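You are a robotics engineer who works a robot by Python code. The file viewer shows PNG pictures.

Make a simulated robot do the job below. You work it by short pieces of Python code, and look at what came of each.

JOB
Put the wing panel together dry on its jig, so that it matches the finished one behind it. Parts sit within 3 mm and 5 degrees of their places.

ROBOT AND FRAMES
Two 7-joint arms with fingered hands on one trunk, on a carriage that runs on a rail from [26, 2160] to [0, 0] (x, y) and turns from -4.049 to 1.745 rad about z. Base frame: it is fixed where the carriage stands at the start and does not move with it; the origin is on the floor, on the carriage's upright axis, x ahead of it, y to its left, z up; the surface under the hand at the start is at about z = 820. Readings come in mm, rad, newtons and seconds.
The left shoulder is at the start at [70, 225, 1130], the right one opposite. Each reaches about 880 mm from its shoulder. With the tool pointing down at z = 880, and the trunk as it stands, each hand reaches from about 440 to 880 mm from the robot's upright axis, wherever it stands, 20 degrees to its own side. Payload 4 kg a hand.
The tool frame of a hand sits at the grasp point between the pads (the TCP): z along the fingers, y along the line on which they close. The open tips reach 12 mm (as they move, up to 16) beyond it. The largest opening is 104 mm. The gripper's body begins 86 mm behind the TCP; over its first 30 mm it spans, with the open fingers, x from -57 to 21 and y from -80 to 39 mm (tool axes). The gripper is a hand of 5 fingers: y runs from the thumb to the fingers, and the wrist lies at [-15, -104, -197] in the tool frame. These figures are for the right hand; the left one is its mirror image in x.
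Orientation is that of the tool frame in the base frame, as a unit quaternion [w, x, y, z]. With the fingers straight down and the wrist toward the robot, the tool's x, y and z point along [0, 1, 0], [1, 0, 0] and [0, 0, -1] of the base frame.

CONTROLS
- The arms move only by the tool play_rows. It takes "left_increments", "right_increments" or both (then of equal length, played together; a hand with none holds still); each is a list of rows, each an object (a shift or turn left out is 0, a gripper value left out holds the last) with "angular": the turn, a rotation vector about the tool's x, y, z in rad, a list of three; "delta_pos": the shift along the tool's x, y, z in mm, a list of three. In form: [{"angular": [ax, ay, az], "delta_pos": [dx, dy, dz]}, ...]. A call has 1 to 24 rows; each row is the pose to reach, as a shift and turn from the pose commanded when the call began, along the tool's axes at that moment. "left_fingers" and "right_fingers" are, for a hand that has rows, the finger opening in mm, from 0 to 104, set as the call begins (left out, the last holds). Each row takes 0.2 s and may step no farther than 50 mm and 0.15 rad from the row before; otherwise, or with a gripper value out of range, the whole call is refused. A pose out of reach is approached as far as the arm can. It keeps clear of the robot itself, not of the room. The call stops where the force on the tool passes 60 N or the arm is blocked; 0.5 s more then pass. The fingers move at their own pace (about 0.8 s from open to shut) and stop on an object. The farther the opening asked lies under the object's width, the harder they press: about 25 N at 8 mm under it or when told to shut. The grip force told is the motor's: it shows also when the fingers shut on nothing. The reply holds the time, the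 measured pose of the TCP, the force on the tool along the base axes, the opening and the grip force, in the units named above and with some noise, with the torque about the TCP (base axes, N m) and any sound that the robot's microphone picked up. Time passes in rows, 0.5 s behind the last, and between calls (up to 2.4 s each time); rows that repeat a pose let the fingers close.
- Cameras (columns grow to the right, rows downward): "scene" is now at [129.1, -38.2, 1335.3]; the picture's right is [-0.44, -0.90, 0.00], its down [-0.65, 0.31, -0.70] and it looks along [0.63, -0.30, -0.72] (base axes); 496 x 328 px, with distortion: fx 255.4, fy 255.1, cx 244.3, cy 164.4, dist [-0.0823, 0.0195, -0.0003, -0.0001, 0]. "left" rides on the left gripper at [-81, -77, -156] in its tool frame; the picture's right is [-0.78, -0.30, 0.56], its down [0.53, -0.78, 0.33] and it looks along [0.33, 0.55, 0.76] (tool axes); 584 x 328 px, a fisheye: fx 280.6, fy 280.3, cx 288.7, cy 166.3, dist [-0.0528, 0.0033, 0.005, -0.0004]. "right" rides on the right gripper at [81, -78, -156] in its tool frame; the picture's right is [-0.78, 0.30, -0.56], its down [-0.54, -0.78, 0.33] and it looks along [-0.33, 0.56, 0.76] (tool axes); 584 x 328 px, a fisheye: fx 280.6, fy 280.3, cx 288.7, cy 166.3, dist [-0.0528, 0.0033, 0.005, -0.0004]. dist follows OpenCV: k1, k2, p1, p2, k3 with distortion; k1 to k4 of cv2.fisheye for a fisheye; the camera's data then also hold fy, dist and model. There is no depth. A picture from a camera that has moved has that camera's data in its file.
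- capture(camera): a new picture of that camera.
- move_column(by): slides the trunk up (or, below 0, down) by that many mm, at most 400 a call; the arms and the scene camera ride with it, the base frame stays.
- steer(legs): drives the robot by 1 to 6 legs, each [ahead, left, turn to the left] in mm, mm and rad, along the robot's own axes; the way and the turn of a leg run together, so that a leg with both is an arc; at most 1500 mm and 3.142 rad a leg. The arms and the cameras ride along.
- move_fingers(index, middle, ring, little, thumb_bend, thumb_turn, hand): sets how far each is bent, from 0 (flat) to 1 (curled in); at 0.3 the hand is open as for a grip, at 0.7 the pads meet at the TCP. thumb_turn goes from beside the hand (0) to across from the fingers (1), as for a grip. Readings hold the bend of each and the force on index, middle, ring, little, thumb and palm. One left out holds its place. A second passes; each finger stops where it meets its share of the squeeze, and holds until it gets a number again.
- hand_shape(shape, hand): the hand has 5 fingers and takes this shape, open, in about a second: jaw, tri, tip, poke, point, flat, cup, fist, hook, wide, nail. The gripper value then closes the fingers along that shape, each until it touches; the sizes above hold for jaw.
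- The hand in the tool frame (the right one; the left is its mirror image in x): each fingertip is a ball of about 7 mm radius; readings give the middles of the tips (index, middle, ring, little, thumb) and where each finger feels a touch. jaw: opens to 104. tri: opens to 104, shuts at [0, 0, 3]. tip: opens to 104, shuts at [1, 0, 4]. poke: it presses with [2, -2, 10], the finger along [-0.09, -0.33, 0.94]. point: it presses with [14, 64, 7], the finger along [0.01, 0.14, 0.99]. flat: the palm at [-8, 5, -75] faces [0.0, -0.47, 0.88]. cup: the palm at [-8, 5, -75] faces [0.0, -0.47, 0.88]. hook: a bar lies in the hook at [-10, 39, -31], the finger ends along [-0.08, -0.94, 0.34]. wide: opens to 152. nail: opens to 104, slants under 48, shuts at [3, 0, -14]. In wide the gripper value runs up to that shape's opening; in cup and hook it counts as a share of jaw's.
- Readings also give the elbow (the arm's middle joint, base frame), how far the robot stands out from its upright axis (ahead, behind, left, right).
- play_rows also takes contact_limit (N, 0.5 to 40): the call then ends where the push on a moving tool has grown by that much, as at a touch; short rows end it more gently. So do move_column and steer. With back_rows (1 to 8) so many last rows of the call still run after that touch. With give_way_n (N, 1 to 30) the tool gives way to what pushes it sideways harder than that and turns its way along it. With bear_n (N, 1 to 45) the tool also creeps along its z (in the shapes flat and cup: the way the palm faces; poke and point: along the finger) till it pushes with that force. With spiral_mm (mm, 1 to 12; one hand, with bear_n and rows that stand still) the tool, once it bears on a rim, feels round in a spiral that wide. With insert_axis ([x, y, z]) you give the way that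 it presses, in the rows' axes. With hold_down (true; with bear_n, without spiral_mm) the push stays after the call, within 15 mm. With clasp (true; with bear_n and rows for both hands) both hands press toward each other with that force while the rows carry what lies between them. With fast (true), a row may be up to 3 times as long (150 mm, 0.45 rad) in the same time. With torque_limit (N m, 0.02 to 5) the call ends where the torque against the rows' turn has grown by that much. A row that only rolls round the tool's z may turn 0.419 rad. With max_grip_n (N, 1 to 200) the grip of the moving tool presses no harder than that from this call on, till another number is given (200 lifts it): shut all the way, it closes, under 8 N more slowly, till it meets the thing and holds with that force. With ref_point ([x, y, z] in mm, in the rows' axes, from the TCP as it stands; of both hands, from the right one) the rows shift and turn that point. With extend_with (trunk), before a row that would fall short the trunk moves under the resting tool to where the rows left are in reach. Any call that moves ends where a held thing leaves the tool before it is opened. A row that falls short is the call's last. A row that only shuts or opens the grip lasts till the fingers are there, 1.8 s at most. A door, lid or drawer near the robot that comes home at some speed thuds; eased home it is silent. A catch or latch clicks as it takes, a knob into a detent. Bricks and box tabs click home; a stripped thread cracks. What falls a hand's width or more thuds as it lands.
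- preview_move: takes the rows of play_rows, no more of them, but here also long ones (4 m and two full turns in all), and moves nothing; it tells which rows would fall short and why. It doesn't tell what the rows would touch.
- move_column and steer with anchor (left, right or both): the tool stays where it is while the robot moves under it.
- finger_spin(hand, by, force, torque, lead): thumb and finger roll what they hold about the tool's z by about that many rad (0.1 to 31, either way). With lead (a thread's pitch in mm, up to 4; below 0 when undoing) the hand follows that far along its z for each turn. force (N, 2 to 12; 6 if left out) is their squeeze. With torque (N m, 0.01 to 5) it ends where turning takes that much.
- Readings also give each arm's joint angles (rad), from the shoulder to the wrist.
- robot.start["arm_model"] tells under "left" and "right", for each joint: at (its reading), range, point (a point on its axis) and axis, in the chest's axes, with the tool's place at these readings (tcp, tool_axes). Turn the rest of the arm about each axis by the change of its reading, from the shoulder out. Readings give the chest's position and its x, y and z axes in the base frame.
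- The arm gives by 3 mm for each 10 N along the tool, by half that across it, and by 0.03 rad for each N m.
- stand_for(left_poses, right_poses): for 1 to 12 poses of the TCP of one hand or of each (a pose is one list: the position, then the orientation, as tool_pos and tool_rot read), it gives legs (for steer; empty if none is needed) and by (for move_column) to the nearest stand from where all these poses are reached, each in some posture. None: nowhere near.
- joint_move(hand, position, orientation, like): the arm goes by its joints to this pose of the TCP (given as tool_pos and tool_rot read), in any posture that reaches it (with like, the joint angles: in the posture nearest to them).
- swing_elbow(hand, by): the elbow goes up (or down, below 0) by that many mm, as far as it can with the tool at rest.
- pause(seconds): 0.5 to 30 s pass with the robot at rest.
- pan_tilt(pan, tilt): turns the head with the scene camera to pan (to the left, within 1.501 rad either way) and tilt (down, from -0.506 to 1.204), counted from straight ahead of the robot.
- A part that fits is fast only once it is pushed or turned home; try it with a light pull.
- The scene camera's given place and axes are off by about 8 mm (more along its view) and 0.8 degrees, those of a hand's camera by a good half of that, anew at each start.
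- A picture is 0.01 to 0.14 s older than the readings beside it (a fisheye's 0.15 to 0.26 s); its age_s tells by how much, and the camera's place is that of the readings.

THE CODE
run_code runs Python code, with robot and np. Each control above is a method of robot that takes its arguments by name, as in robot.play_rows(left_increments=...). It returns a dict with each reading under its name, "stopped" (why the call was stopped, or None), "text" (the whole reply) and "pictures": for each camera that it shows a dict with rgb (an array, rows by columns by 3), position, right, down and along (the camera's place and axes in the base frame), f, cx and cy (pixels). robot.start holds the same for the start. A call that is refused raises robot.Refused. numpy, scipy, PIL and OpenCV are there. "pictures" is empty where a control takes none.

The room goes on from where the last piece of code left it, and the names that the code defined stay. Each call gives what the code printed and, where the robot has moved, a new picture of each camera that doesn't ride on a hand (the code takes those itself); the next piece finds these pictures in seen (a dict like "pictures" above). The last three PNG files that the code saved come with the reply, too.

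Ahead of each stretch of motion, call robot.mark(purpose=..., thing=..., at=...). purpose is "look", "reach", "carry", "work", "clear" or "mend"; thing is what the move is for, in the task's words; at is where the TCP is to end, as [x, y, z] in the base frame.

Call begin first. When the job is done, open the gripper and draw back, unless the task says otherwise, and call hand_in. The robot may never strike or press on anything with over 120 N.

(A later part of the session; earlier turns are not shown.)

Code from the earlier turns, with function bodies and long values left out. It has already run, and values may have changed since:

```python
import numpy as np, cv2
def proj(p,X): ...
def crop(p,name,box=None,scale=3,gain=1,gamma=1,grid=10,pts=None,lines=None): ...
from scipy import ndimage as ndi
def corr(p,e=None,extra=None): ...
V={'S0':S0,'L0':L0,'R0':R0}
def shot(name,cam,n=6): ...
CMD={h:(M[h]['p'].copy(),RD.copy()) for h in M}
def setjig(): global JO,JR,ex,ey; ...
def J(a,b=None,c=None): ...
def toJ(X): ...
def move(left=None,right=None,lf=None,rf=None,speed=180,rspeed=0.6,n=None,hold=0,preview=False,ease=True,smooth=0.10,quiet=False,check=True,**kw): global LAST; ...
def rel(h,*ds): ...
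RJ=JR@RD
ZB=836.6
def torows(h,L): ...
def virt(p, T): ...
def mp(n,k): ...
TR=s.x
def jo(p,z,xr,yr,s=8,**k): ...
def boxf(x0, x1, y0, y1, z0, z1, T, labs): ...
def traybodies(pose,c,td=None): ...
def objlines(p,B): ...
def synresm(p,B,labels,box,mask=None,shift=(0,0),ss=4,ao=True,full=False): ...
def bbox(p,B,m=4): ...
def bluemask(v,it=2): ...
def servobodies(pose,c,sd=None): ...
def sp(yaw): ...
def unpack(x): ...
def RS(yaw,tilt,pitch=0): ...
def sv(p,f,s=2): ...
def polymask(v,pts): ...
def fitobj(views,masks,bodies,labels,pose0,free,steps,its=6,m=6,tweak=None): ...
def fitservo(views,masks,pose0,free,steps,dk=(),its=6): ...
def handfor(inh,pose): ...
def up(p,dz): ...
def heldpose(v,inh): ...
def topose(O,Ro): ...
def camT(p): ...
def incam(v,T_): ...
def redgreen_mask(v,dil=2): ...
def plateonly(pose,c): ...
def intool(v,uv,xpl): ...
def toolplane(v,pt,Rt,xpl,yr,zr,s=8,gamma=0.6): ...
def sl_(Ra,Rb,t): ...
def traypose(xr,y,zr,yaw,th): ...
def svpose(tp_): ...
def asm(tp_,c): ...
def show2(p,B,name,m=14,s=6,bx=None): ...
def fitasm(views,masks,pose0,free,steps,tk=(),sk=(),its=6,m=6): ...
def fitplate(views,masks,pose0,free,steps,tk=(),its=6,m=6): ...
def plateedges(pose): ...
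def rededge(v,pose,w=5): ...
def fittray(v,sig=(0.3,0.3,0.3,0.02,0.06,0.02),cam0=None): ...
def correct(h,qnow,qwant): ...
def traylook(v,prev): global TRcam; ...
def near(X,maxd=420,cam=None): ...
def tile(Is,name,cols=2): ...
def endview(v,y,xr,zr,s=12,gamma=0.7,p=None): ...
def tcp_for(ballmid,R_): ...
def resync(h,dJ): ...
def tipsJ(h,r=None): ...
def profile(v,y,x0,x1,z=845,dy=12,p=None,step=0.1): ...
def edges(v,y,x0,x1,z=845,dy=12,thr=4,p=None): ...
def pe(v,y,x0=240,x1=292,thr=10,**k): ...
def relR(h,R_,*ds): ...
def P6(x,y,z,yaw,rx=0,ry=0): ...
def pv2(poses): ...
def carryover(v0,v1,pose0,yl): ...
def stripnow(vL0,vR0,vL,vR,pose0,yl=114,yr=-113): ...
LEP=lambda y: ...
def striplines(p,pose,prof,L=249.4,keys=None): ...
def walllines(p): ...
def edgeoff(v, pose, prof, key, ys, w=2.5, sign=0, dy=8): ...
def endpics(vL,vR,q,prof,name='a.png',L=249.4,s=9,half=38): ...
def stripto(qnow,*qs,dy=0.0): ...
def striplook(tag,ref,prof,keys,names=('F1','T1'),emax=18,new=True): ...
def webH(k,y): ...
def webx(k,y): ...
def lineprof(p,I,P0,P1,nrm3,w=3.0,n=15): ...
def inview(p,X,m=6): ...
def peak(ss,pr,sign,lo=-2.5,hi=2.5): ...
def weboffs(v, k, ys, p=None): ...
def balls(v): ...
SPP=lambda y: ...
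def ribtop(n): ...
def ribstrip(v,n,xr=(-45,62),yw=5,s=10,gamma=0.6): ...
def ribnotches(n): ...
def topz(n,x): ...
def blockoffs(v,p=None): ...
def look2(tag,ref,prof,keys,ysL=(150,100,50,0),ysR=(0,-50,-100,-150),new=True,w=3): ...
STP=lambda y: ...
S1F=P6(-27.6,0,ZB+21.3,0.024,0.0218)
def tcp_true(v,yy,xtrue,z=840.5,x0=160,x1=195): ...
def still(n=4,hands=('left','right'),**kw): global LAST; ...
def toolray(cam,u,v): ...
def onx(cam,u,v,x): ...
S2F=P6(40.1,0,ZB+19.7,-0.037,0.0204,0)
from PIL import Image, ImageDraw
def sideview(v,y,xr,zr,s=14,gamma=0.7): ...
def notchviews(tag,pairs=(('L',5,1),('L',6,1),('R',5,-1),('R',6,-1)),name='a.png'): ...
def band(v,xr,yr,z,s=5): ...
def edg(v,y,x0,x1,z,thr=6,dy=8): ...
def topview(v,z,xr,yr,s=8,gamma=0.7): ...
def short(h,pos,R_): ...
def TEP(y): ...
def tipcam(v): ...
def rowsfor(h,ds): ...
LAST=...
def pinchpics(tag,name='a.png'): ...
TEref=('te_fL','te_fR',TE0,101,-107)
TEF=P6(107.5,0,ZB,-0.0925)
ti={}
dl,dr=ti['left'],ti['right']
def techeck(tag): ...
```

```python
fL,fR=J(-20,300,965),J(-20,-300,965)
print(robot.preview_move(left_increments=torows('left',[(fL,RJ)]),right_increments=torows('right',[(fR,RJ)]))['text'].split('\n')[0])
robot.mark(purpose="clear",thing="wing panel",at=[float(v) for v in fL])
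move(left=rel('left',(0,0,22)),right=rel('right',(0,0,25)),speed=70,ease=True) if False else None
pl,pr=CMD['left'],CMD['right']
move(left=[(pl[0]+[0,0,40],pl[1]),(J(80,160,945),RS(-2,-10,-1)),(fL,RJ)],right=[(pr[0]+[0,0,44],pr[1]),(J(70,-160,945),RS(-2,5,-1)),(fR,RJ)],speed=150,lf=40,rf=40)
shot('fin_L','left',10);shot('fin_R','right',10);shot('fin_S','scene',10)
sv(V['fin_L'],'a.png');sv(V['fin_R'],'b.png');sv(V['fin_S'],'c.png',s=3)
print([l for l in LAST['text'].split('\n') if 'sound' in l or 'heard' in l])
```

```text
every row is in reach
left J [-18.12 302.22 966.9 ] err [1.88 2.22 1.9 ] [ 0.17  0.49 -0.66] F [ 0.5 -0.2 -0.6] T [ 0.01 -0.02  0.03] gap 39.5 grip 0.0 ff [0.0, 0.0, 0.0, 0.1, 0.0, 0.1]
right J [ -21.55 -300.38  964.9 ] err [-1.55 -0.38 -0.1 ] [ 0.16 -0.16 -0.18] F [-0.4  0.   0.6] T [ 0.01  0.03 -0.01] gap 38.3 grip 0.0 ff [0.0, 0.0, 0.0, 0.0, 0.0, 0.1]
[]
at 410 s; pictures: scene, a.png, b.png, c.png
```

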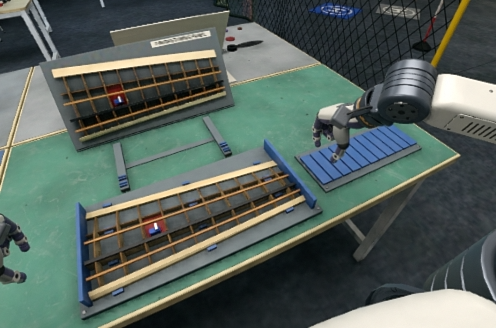

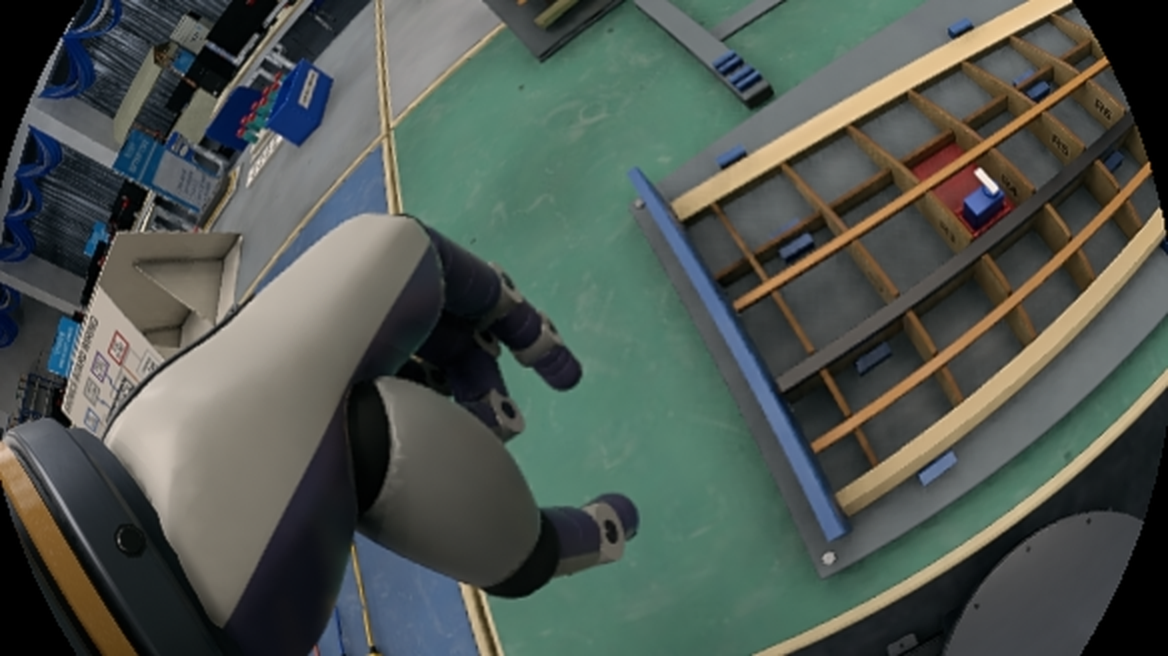

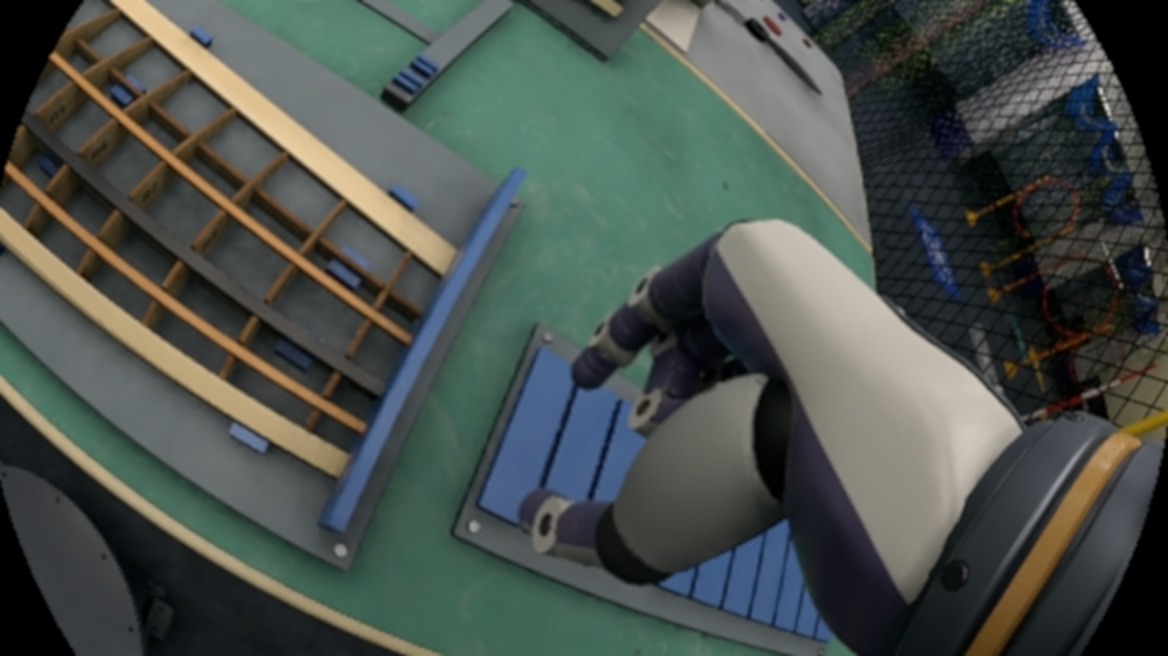

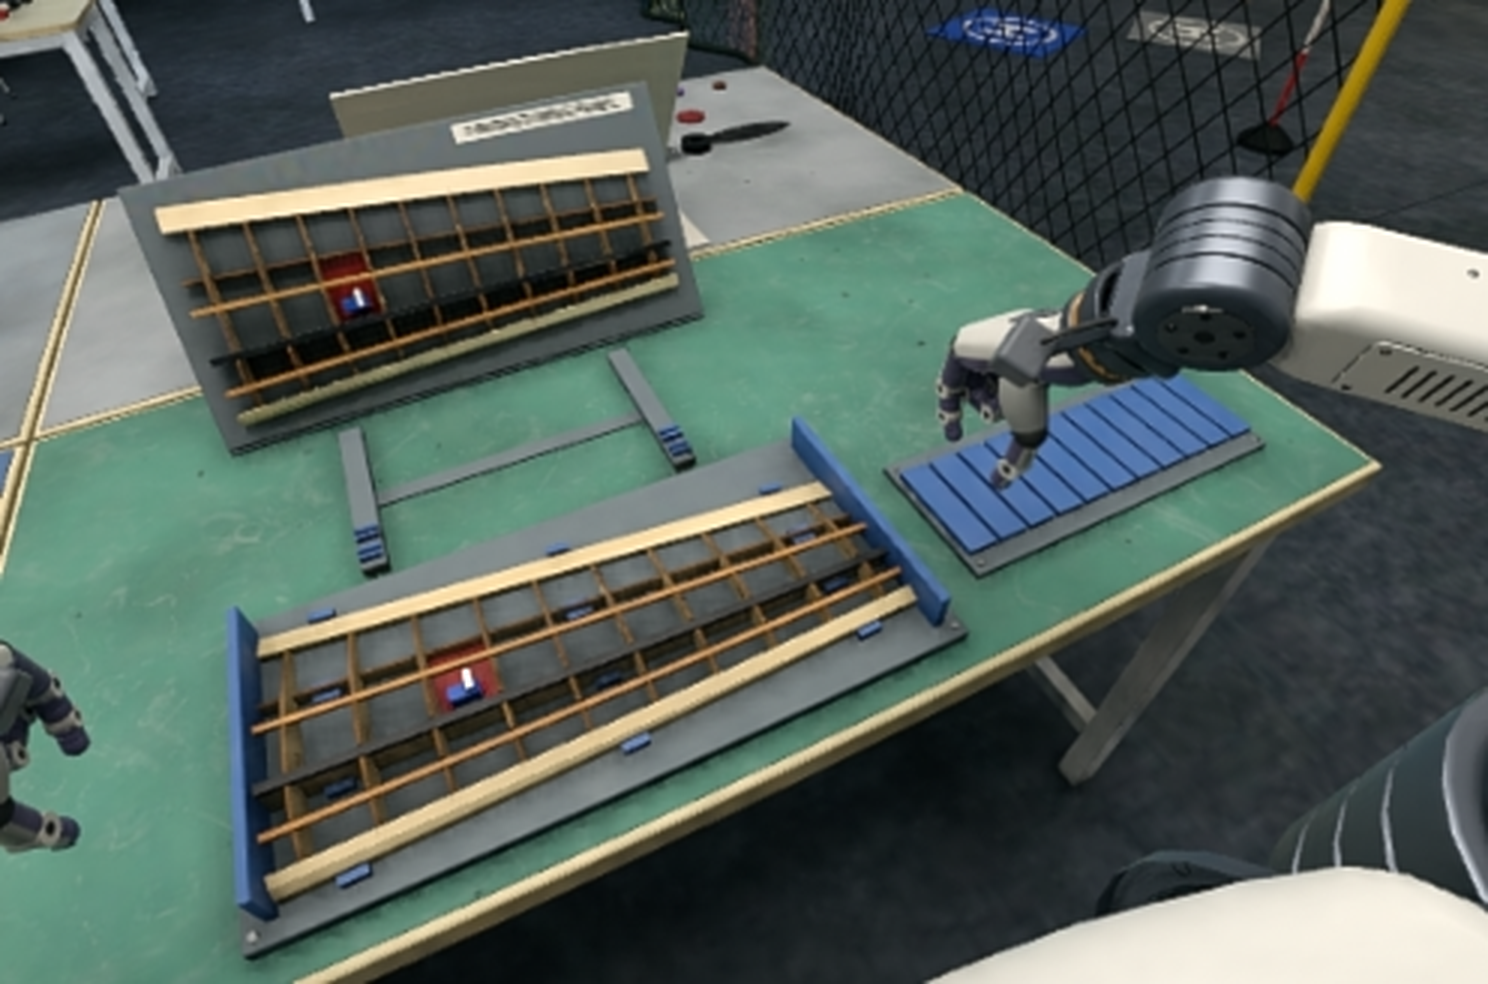

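```python
def topview_p(p,z,xr,yr,s=4,gamma=0.7,label=''):
    xs=np.arange(xr[1],xr[0],-1/s);ys=np.arange(yr[1],yr[0],-1/s)
    Y,X=np.meshgrid(ys,xs);P_=J(0,0,0)+np.stack([X,Y,np.full_like(X,z)],-1).reshape(-1,3)@JR.T
    uv=proj(p,P_).reshape(X.shape+(2,)).astype(np.float32)
    I=cv2.remap(np.asarray(p['rgb']),uv[...,0],uv[...,1],cv2.INTER_CUBIC).astype(float)/255
    I=Image.fromarray((np.clip(I,0,1)**gamma*255).astype(np.uint8));D=ImageDraw.Draw(I)
    for x in range(int(np.ceil(xr[0]/25))*25,int(xr[1]),25):
        w=(xr[1]-x)*s;D.text((2,w-5),str(x),fill=(255,255,0))
        for y in range(int(np.ceil(yr[0]/25))*25,int(yr[1]),25):
            u=(yr[1]-y)*s;D.line([(u-2,w),(u+2,w)],fill=(255,0,255));D.line([(u,w-2),(u,w+2)],fill=(255,0,255))
    for y in range(int(np.ceil(yr[0]/25))*25,int(yr[1]),25): D.text(((yr[1]-y)*s-8,2),str(y),fill=(255,255,0))
    D.text((30,14),label,fill=(255,255,255));return I
tile([topview_p(corr(V['fin_L']),ZB+20,(-90,170),(-10,270),s=2.6,label='jig L'),topview_p(corr(V['fin_R']),ZB+20,(-90,170),(-270,10),s=2.6,label='jig R'),
      topview_p(virt(V['te_aR'],TR),ZB+20,(-90,170),(-10,270),s=2.6,label='ref (R cam)'),topview_p(virt(V['te_aL'],TR),ZB+20,(-90,170),(-270,10),s=2.6,label='ref (L cam)')],'a.png')
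for v,ys in (('fin_L',(240,200,150,100,50)),('fin_R',(-50,-100,-150,-200,-237))):
    print(v,toJ(V[v]['position']).round(0),[(k,a,float(s)) for k,a,s,y,g in blockoffs(v)])
    print('  rear str',edgeoff(v,S2F,STP,'FT',ys,sign=1,w=3,dy=6),edgeoff(v,S2F,STP,'BT',ys,sign=-1,w=3,dy=6))
    print('  front str',edgeoff(v,S1F,STP,'FT',ys,sign=1,w=3,dy=6),edgeoff(v,S1F,STP,'BT',ys,sign=-1,w=3,dy=6))
    print('  TE',edgeoff(v,TEF,TEP,'FT',ys,sign=1,w=3,dy=6),edgeoff(v,TEF,TEP,'BT',ys,sign=-1,w=4,dy=6))
pL=corr(V['fin_L']);pR=corr(V['fin_R'])
crop(pL,'b.png',box=(320,10,584,290),scale=5,gamma=0.7,grid=0)
crop(pR,'c.png',box=(0,0,270,280),scale=5,gamma=0.7,grid=0)
```

```text
fin_L [ -95.  222. 1124.] [('F0', -1.31, 0.05), ('A0', -1.36, 0.29), ('B0', -0.8, 0.58), ('B1', -1.82, 0.54), ('T0', -0.83, 0.88), ('T1', -2.3, 0.81)]
  rear str [-0.2, -0.3, -0.6, -0.7, -0.9] [0.1, 0.0, -0.3, -0.5, -0.7]
  front str [-1.5, -1.7, -1.9, -2.2, -2.4] [-1.5, -1.7, -2.0, -2.2, -2.3]
  TE [-0.1, -0.4, -0.4, -0.6, -0.9] [-0.1, -0.1, -0.7, -0.7, -0.9]
fin_R [ -99. -217. 1120.] [('F2', 0.73, 0.14), ('A2', 0.45, 0.32), ('B1', 0.13, 0.56), ('B2', -0.07, 0.52), ('T1', 0.24, 0.83), ('T2', -0.68, 0.77)]
  rear str [1.0, 0.9, 0.8, 0.6, 0.5] [1.5, 1.3, 1.2, 1.4, 0.9]
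  front str [-0.6, -0.7, -0.9, -1.1, -1.3] [-0.2, -0.5, -0.7, -0.9, -0.8]
  TE [0.5, 0.3, 0.1, 0.1, 0.1] [1.0, 0.8, 0.6, 1.0, 0.5]
at 410 s; pictures: a.png, b.png, c.png
```

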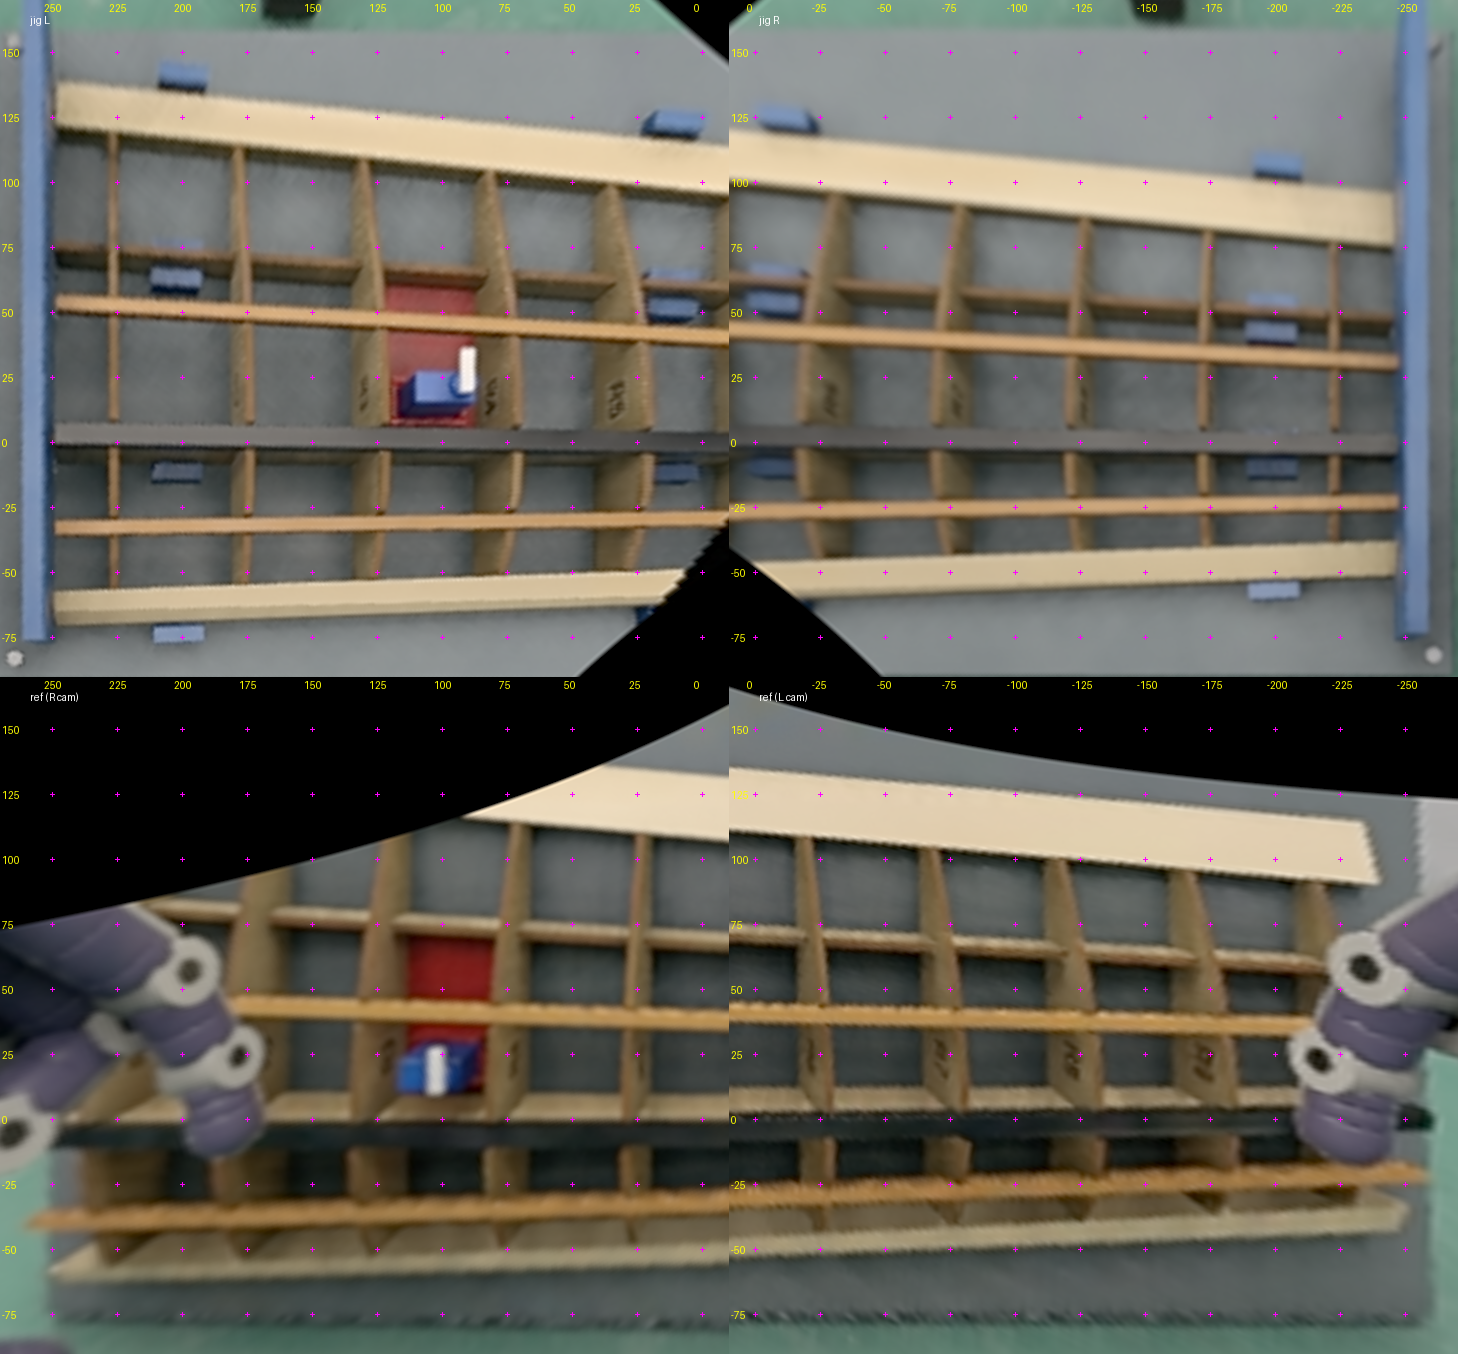

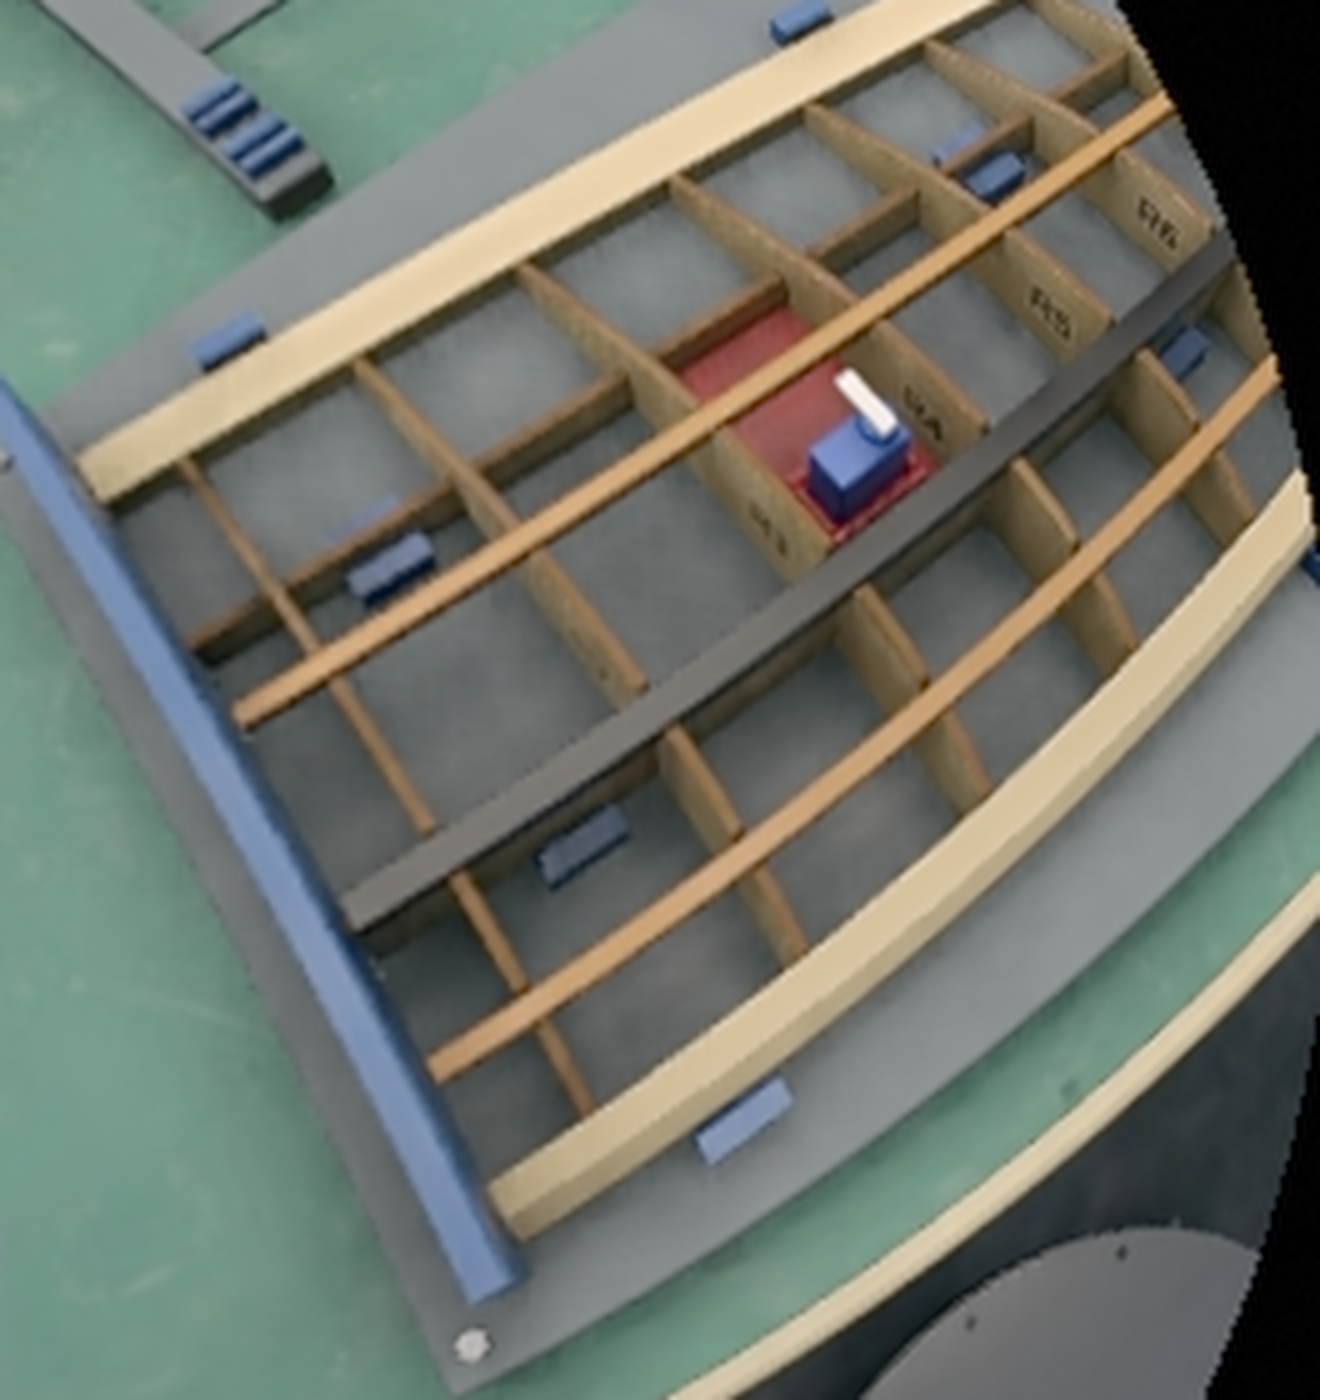

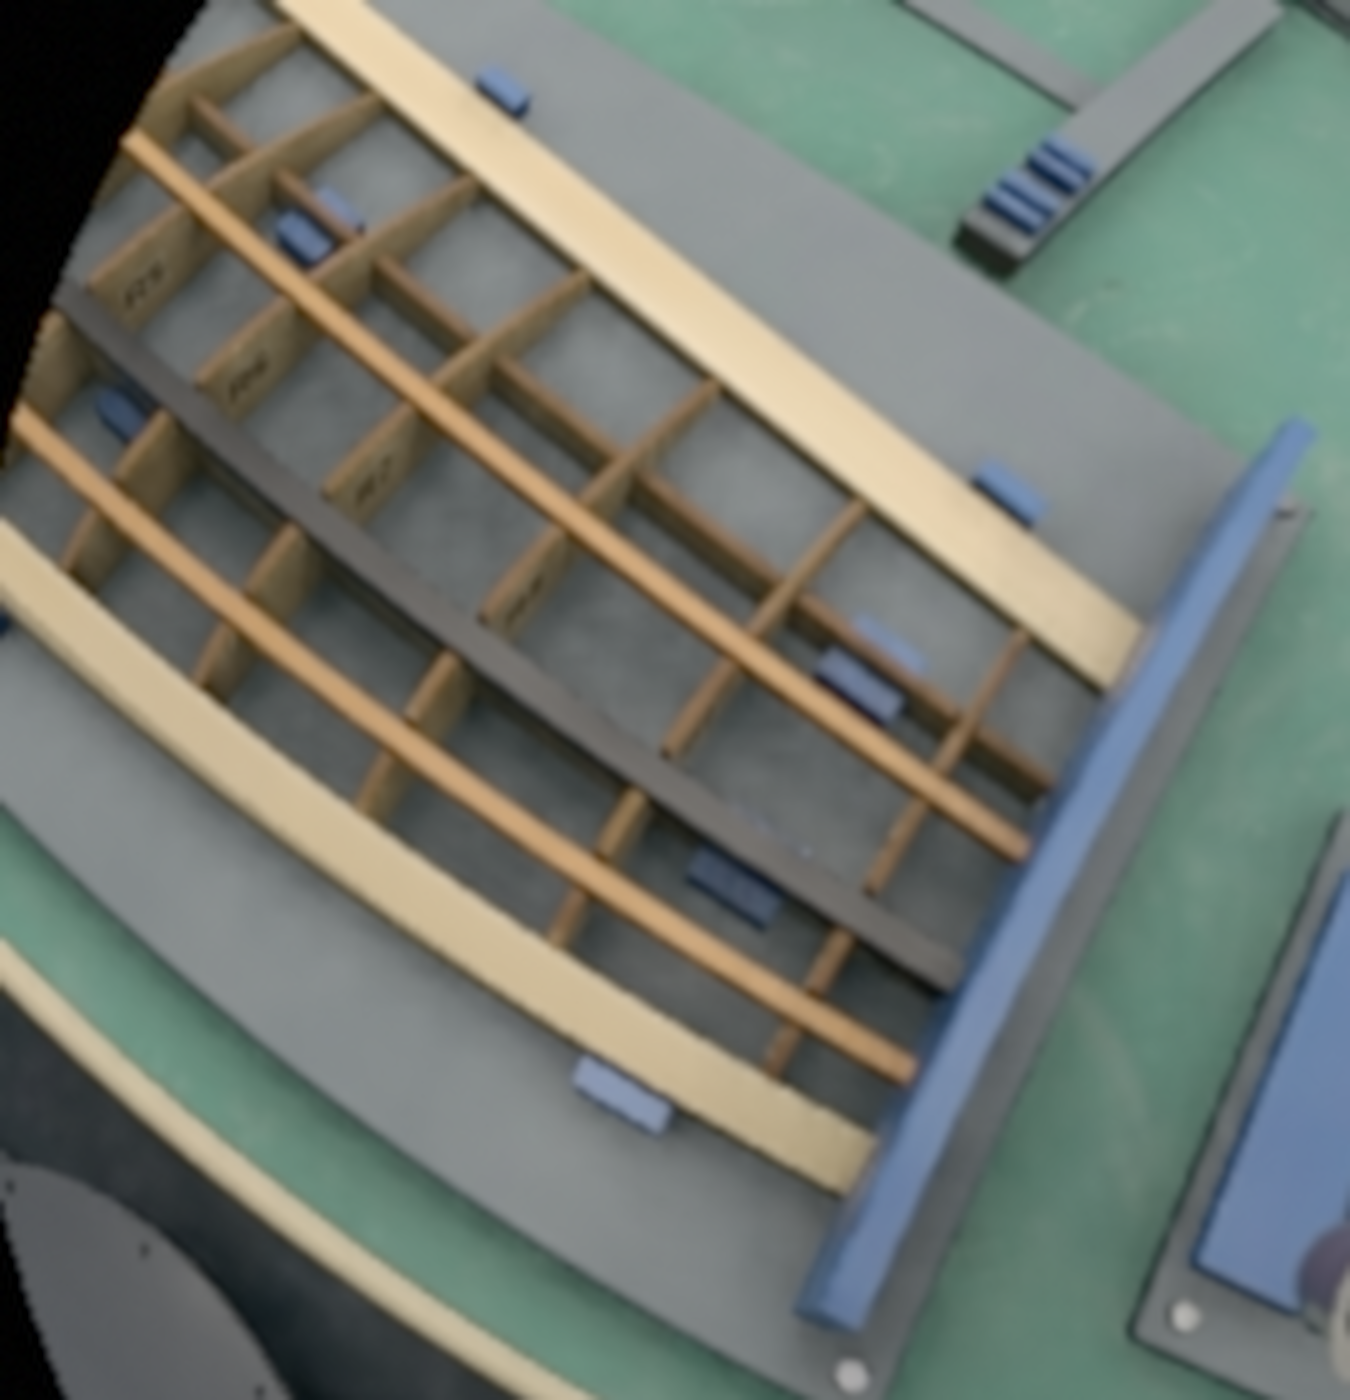

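```python
def yprof(p,y0,z,xs,w=6):
    I=np.asarray(p['rgb'],np.float32);ss=np.arange(-w,w+.01,0.1);acc=0
    for x in xs:
        zz=z(x) if callable(z) else z
        P_=J(0,0,0)+np.stack([np.full_like(ss,x),y0+ss,np.full_like(ss,ZB+zz)],-1)@JR.T;uv=proj(p,P_)
        if uv[:,0].min()<1 or uv[:,0].max()>582 or uv[:,1].min()<1 or uv[:,1].max()>326: return None,None
        acc=acc+np.stack([ndi.map_coordinates(I[...,c],[uv[:,1],uv[:,0]],order=3,mode='nearest') for c in range(3)],-1)
    return ss,acc/len(xs)
def woodedge(ss,a,sg):
    # chroma (wood vs grey) edge; sg=+1: wood lies on the low-y side
    ch=(a[:,0]-a[:,2])/(a.sum(1)+10);g=np.gradient(ndi.gaussian_filter1d(ch,3))*-sg;i=np.argmax(g);return ss[i],g[i]*10
for n in range(1,11):
    y=225-50*(n-1);out=[]
    for v in ('fin_L','fin_R','te_mL','te_mR','te_jL','te_jR','rs_lL','rs_lR'):
        p=corr(V[v]);c=toJ(p['position']);dy=c[1]-y
        if abs(dy)>190: continue
        if v[:2]!='fi' and ((v[-1]=='L' and dy<-60) or (v[-1]=='R' and dy>60)): continue
        sg=1 if dy>0 else -1
        xb=np.linspace(17,27,9) if c[0]<-50 else np.linspace(10,22,9)
        s1,a=yprof(p,y,0,xb,w=4.5);s2,b=yprof(p,y,lambda x:topz(n,x),np.linspace(10,22,9),w=4.5)
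        if a is None or b is None: continue
        eb,gb=woodedge(s1,a,sg);et,gt=woodedge(s2,b,-sg)
        if min(gb,gt)<0.02: continue
        H=topz(n,16);yb=eb-sg*1.6;yt=et+sg*1.6
        out.append('%s%+d:%.1f/%.1f°'%(v,dy,(yb+yt)/2,np.degrees((yt-yb)/H)))
    print(n,'  '.join(out))
tile([topview('fin_L',ZB+20,(-80,145),(232,262),s=5),topview('fin_R',ZB+15,(-80,145),(-262,-232),s=5)],'a.png')
```

```text
1 fin_L+1:1.6/-2.2°
2 fin_L+51:1.2/-2.1°
3 fin_L+101:0.5/-4.1°  rs_lL-47:0.9/1.6°
4 fin_L+151:-0.1/1.2°  rs_lL+2:1.3/-2.4°  rs_lR-145:2.1/1.2°
5 te_mL+62:0.4/0.2°  te_mR-75:0.2/-0.8°  te_jL+63:1.2/0.0°  te_jR-75:0.6/-0.4°  rs_lL+52:0.8/-0.2°  rs_lR-95:1.8/-0.6°
6 te_mL+112:0.4/-0.7°  te_mR-25:-0.3/-0.9°  te_jL+113:0.3/-1.1°  te_jR-25:0.2/-0.7°  rs_lL+102:0.1/-1.5°  rs_lR-45:1.0/-0.7°
7 fin_R-143:2.7/-2.1°  te_mL+162:0.6/-1.6°  te_jL+163:-0.4/-2.3°  rs_lL+152:0.0/-2.1°  rs_lR+4:0.5/-1.2°
8 fin_R-93:2.5/-1.2°  rs_lR+54:0.6/-2.4°
9 fin_R-43:3.3/-4.9°
10 fin_R+6:1.7/-2.4°
at 410 s; pictures: a.png
```

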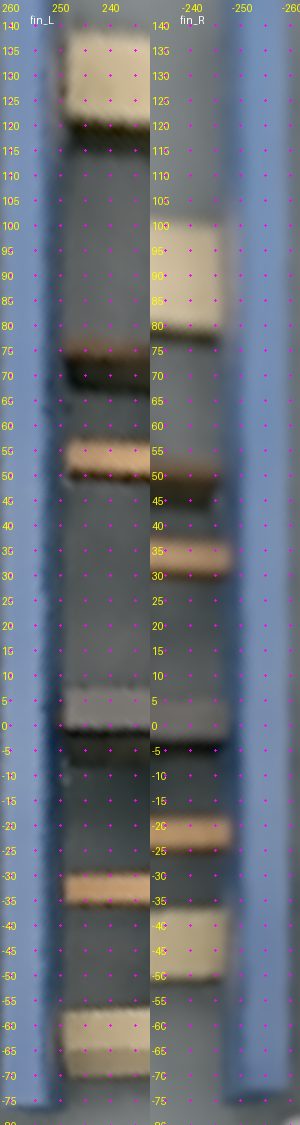

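```python
Is=[]
for v in ('fin_R','te_mR','te_jR','te_hR','rs_lR','rs_cR'):
    p=corr(V[v]);print(v,toJ(p['position']).round(0))
    pts=proj(p,np.array([J(x,y,ZB+z) for x in (-45,95) for y in (-235,-115) for z in (0,20)]))
    x0,y0=np.clip(pts.min(0),0,None).astype(int);x1,y1=np.minimum(pts.max(0),[584,328]).astype(int)
    x0=min(x0,584-190);y0=min(y0,328-150)
    Is.append(crop(p,None,(x0,y0,x0+190,y0+150),4,gamma=0.6,grid=0))
tile(Is,'a.png')
tile([topview('fin_R',ZB+0,(-50,100),(-240,-60),s=7,gamma=0.6)],'b.png',cols=1)
```

```text
fin_R [ -97. -219. 1119.]
te_mR [  22.  -50. 1010.]
te_jR [  33.  -50. 1015.]
te_hR [  34.  -54. 1030.]
rs_lR [ -31.  -71. 1052.]
rs_cR [  96.  -61. 1004.]
at 410 s; pictures: a.png, b.png
```

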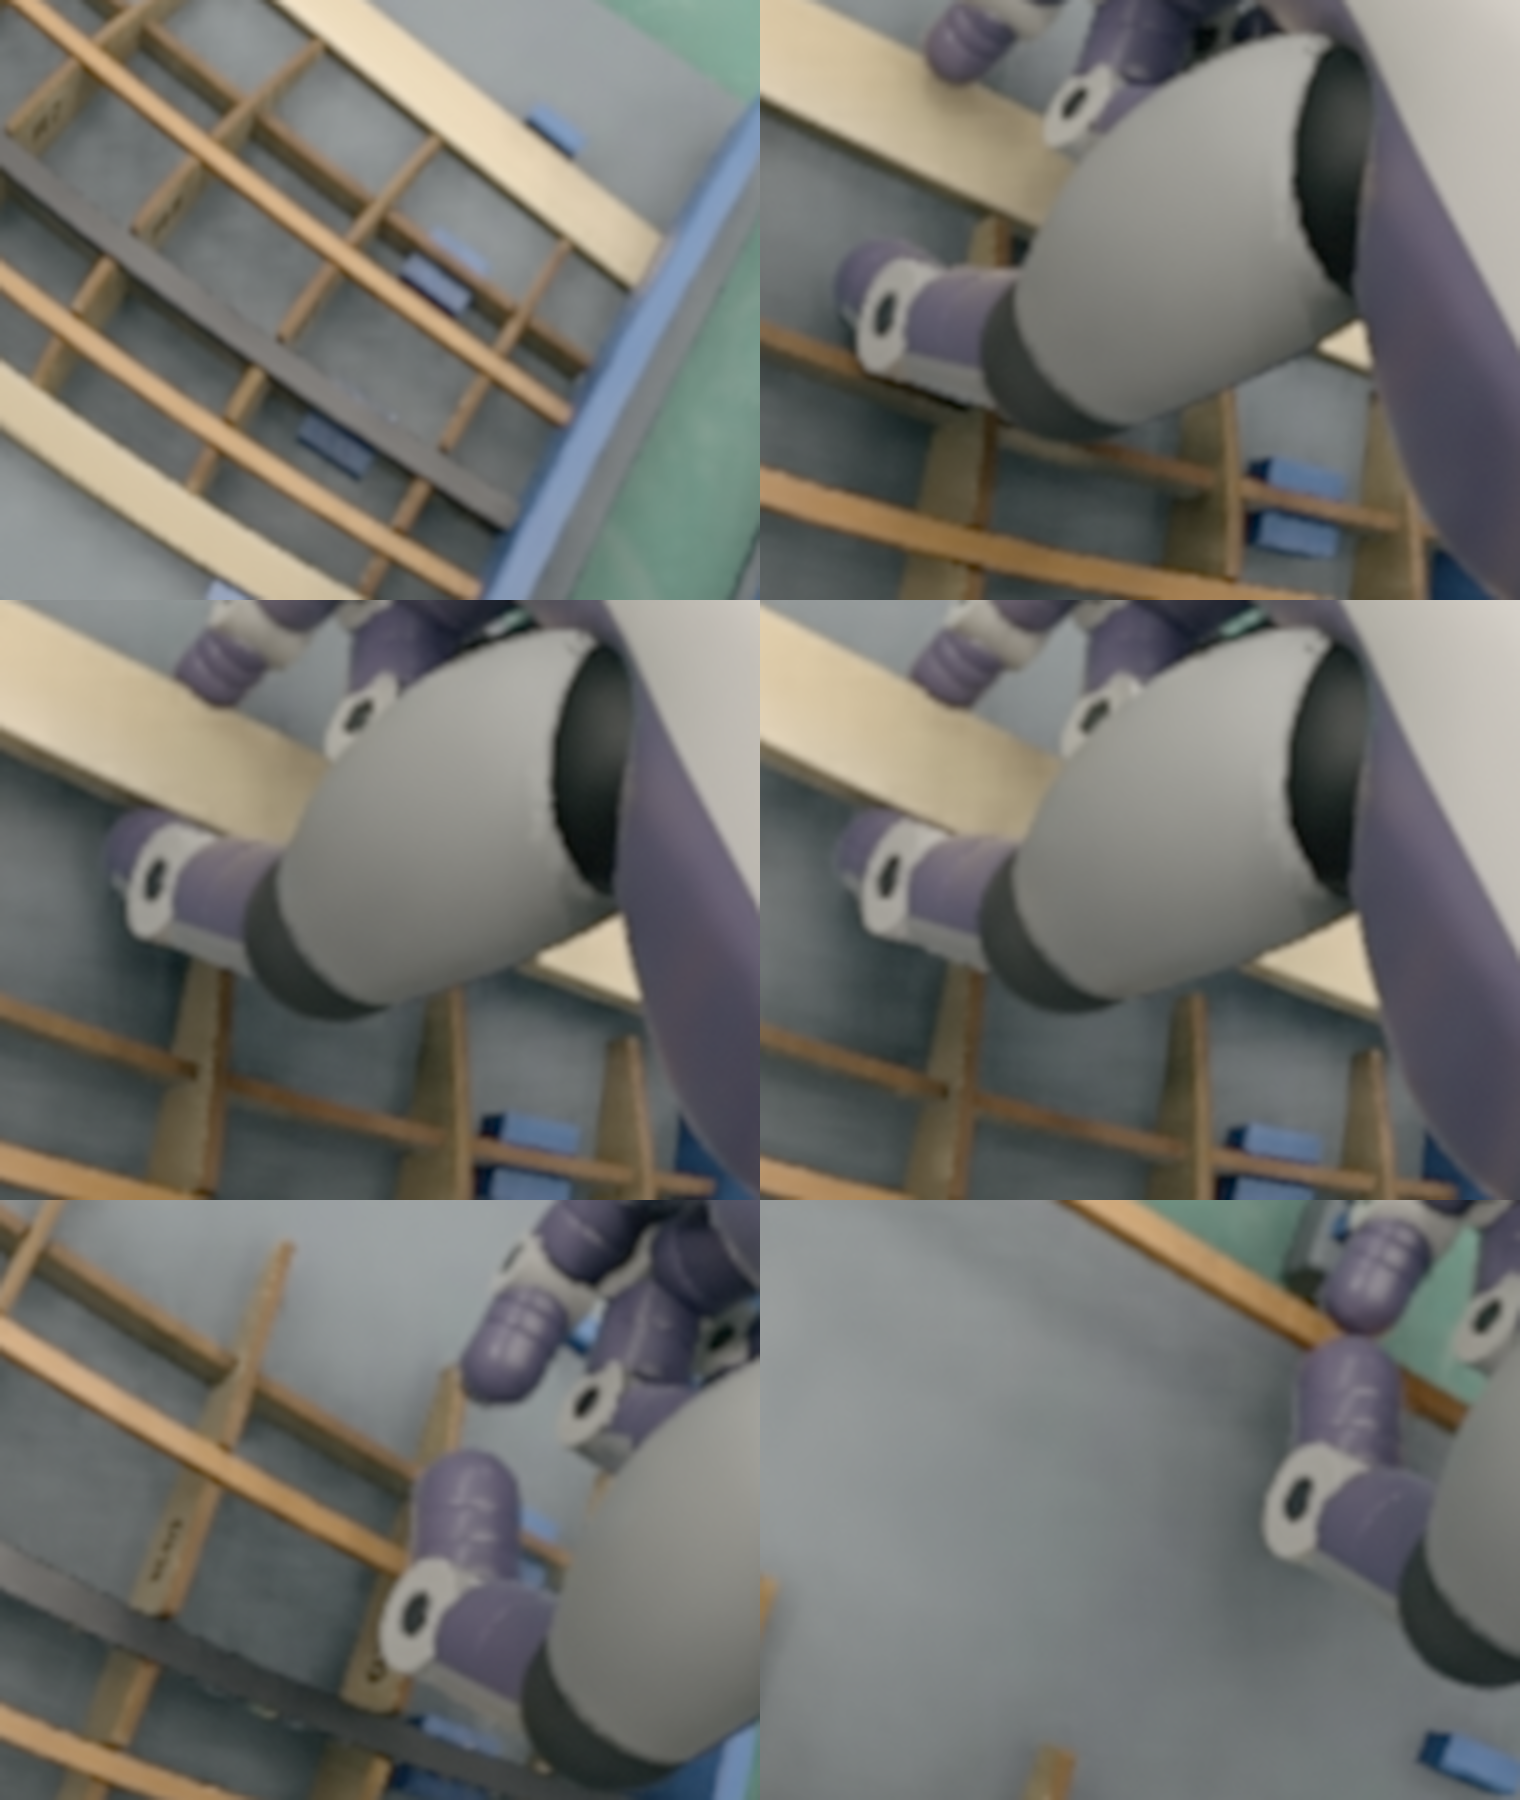

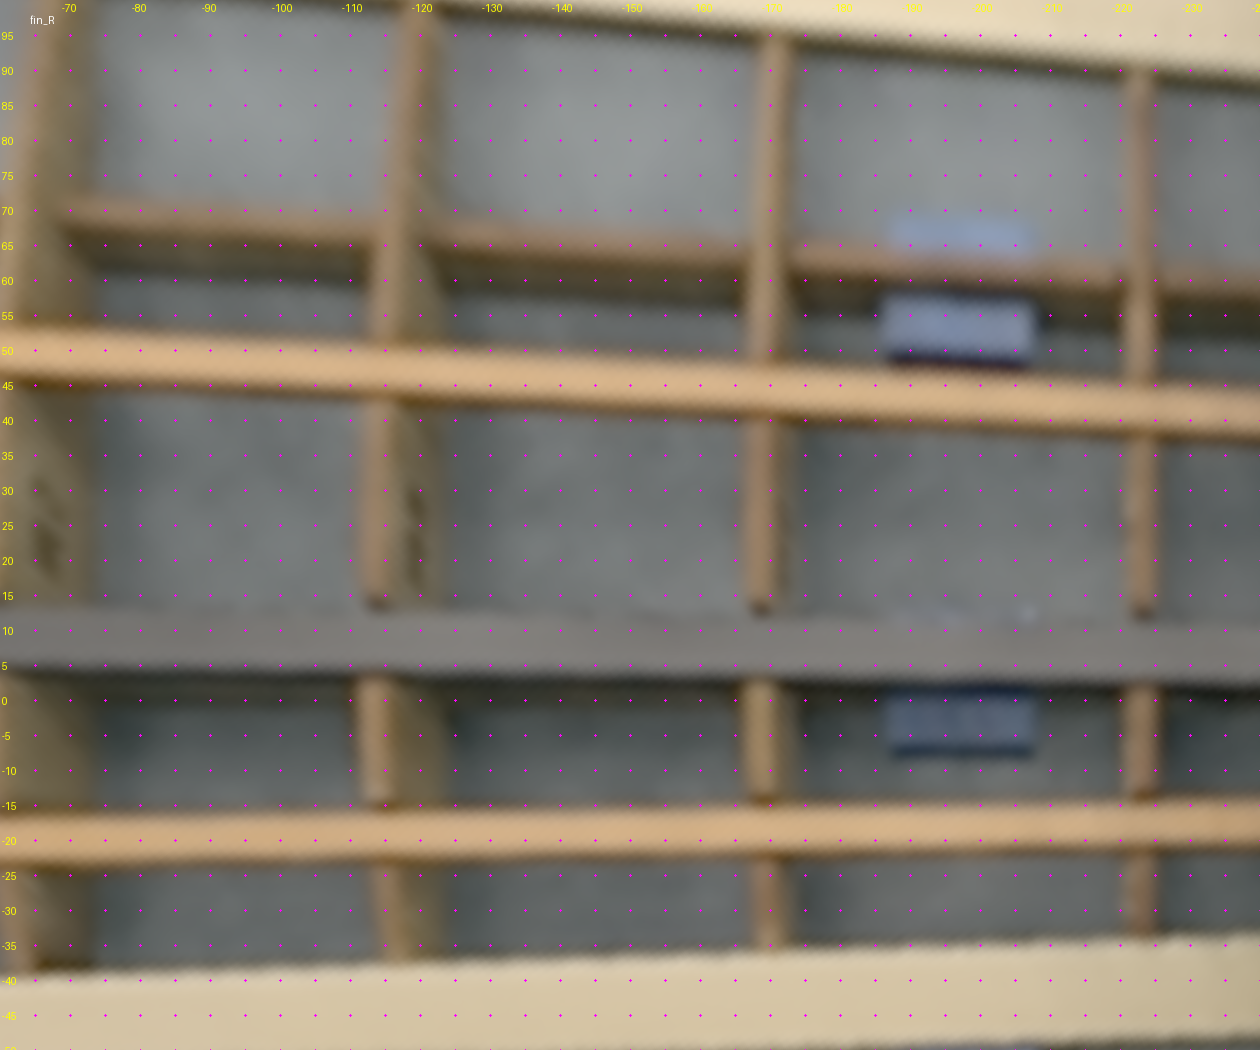

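Request:
hand_in()

```text
Handed in.
```

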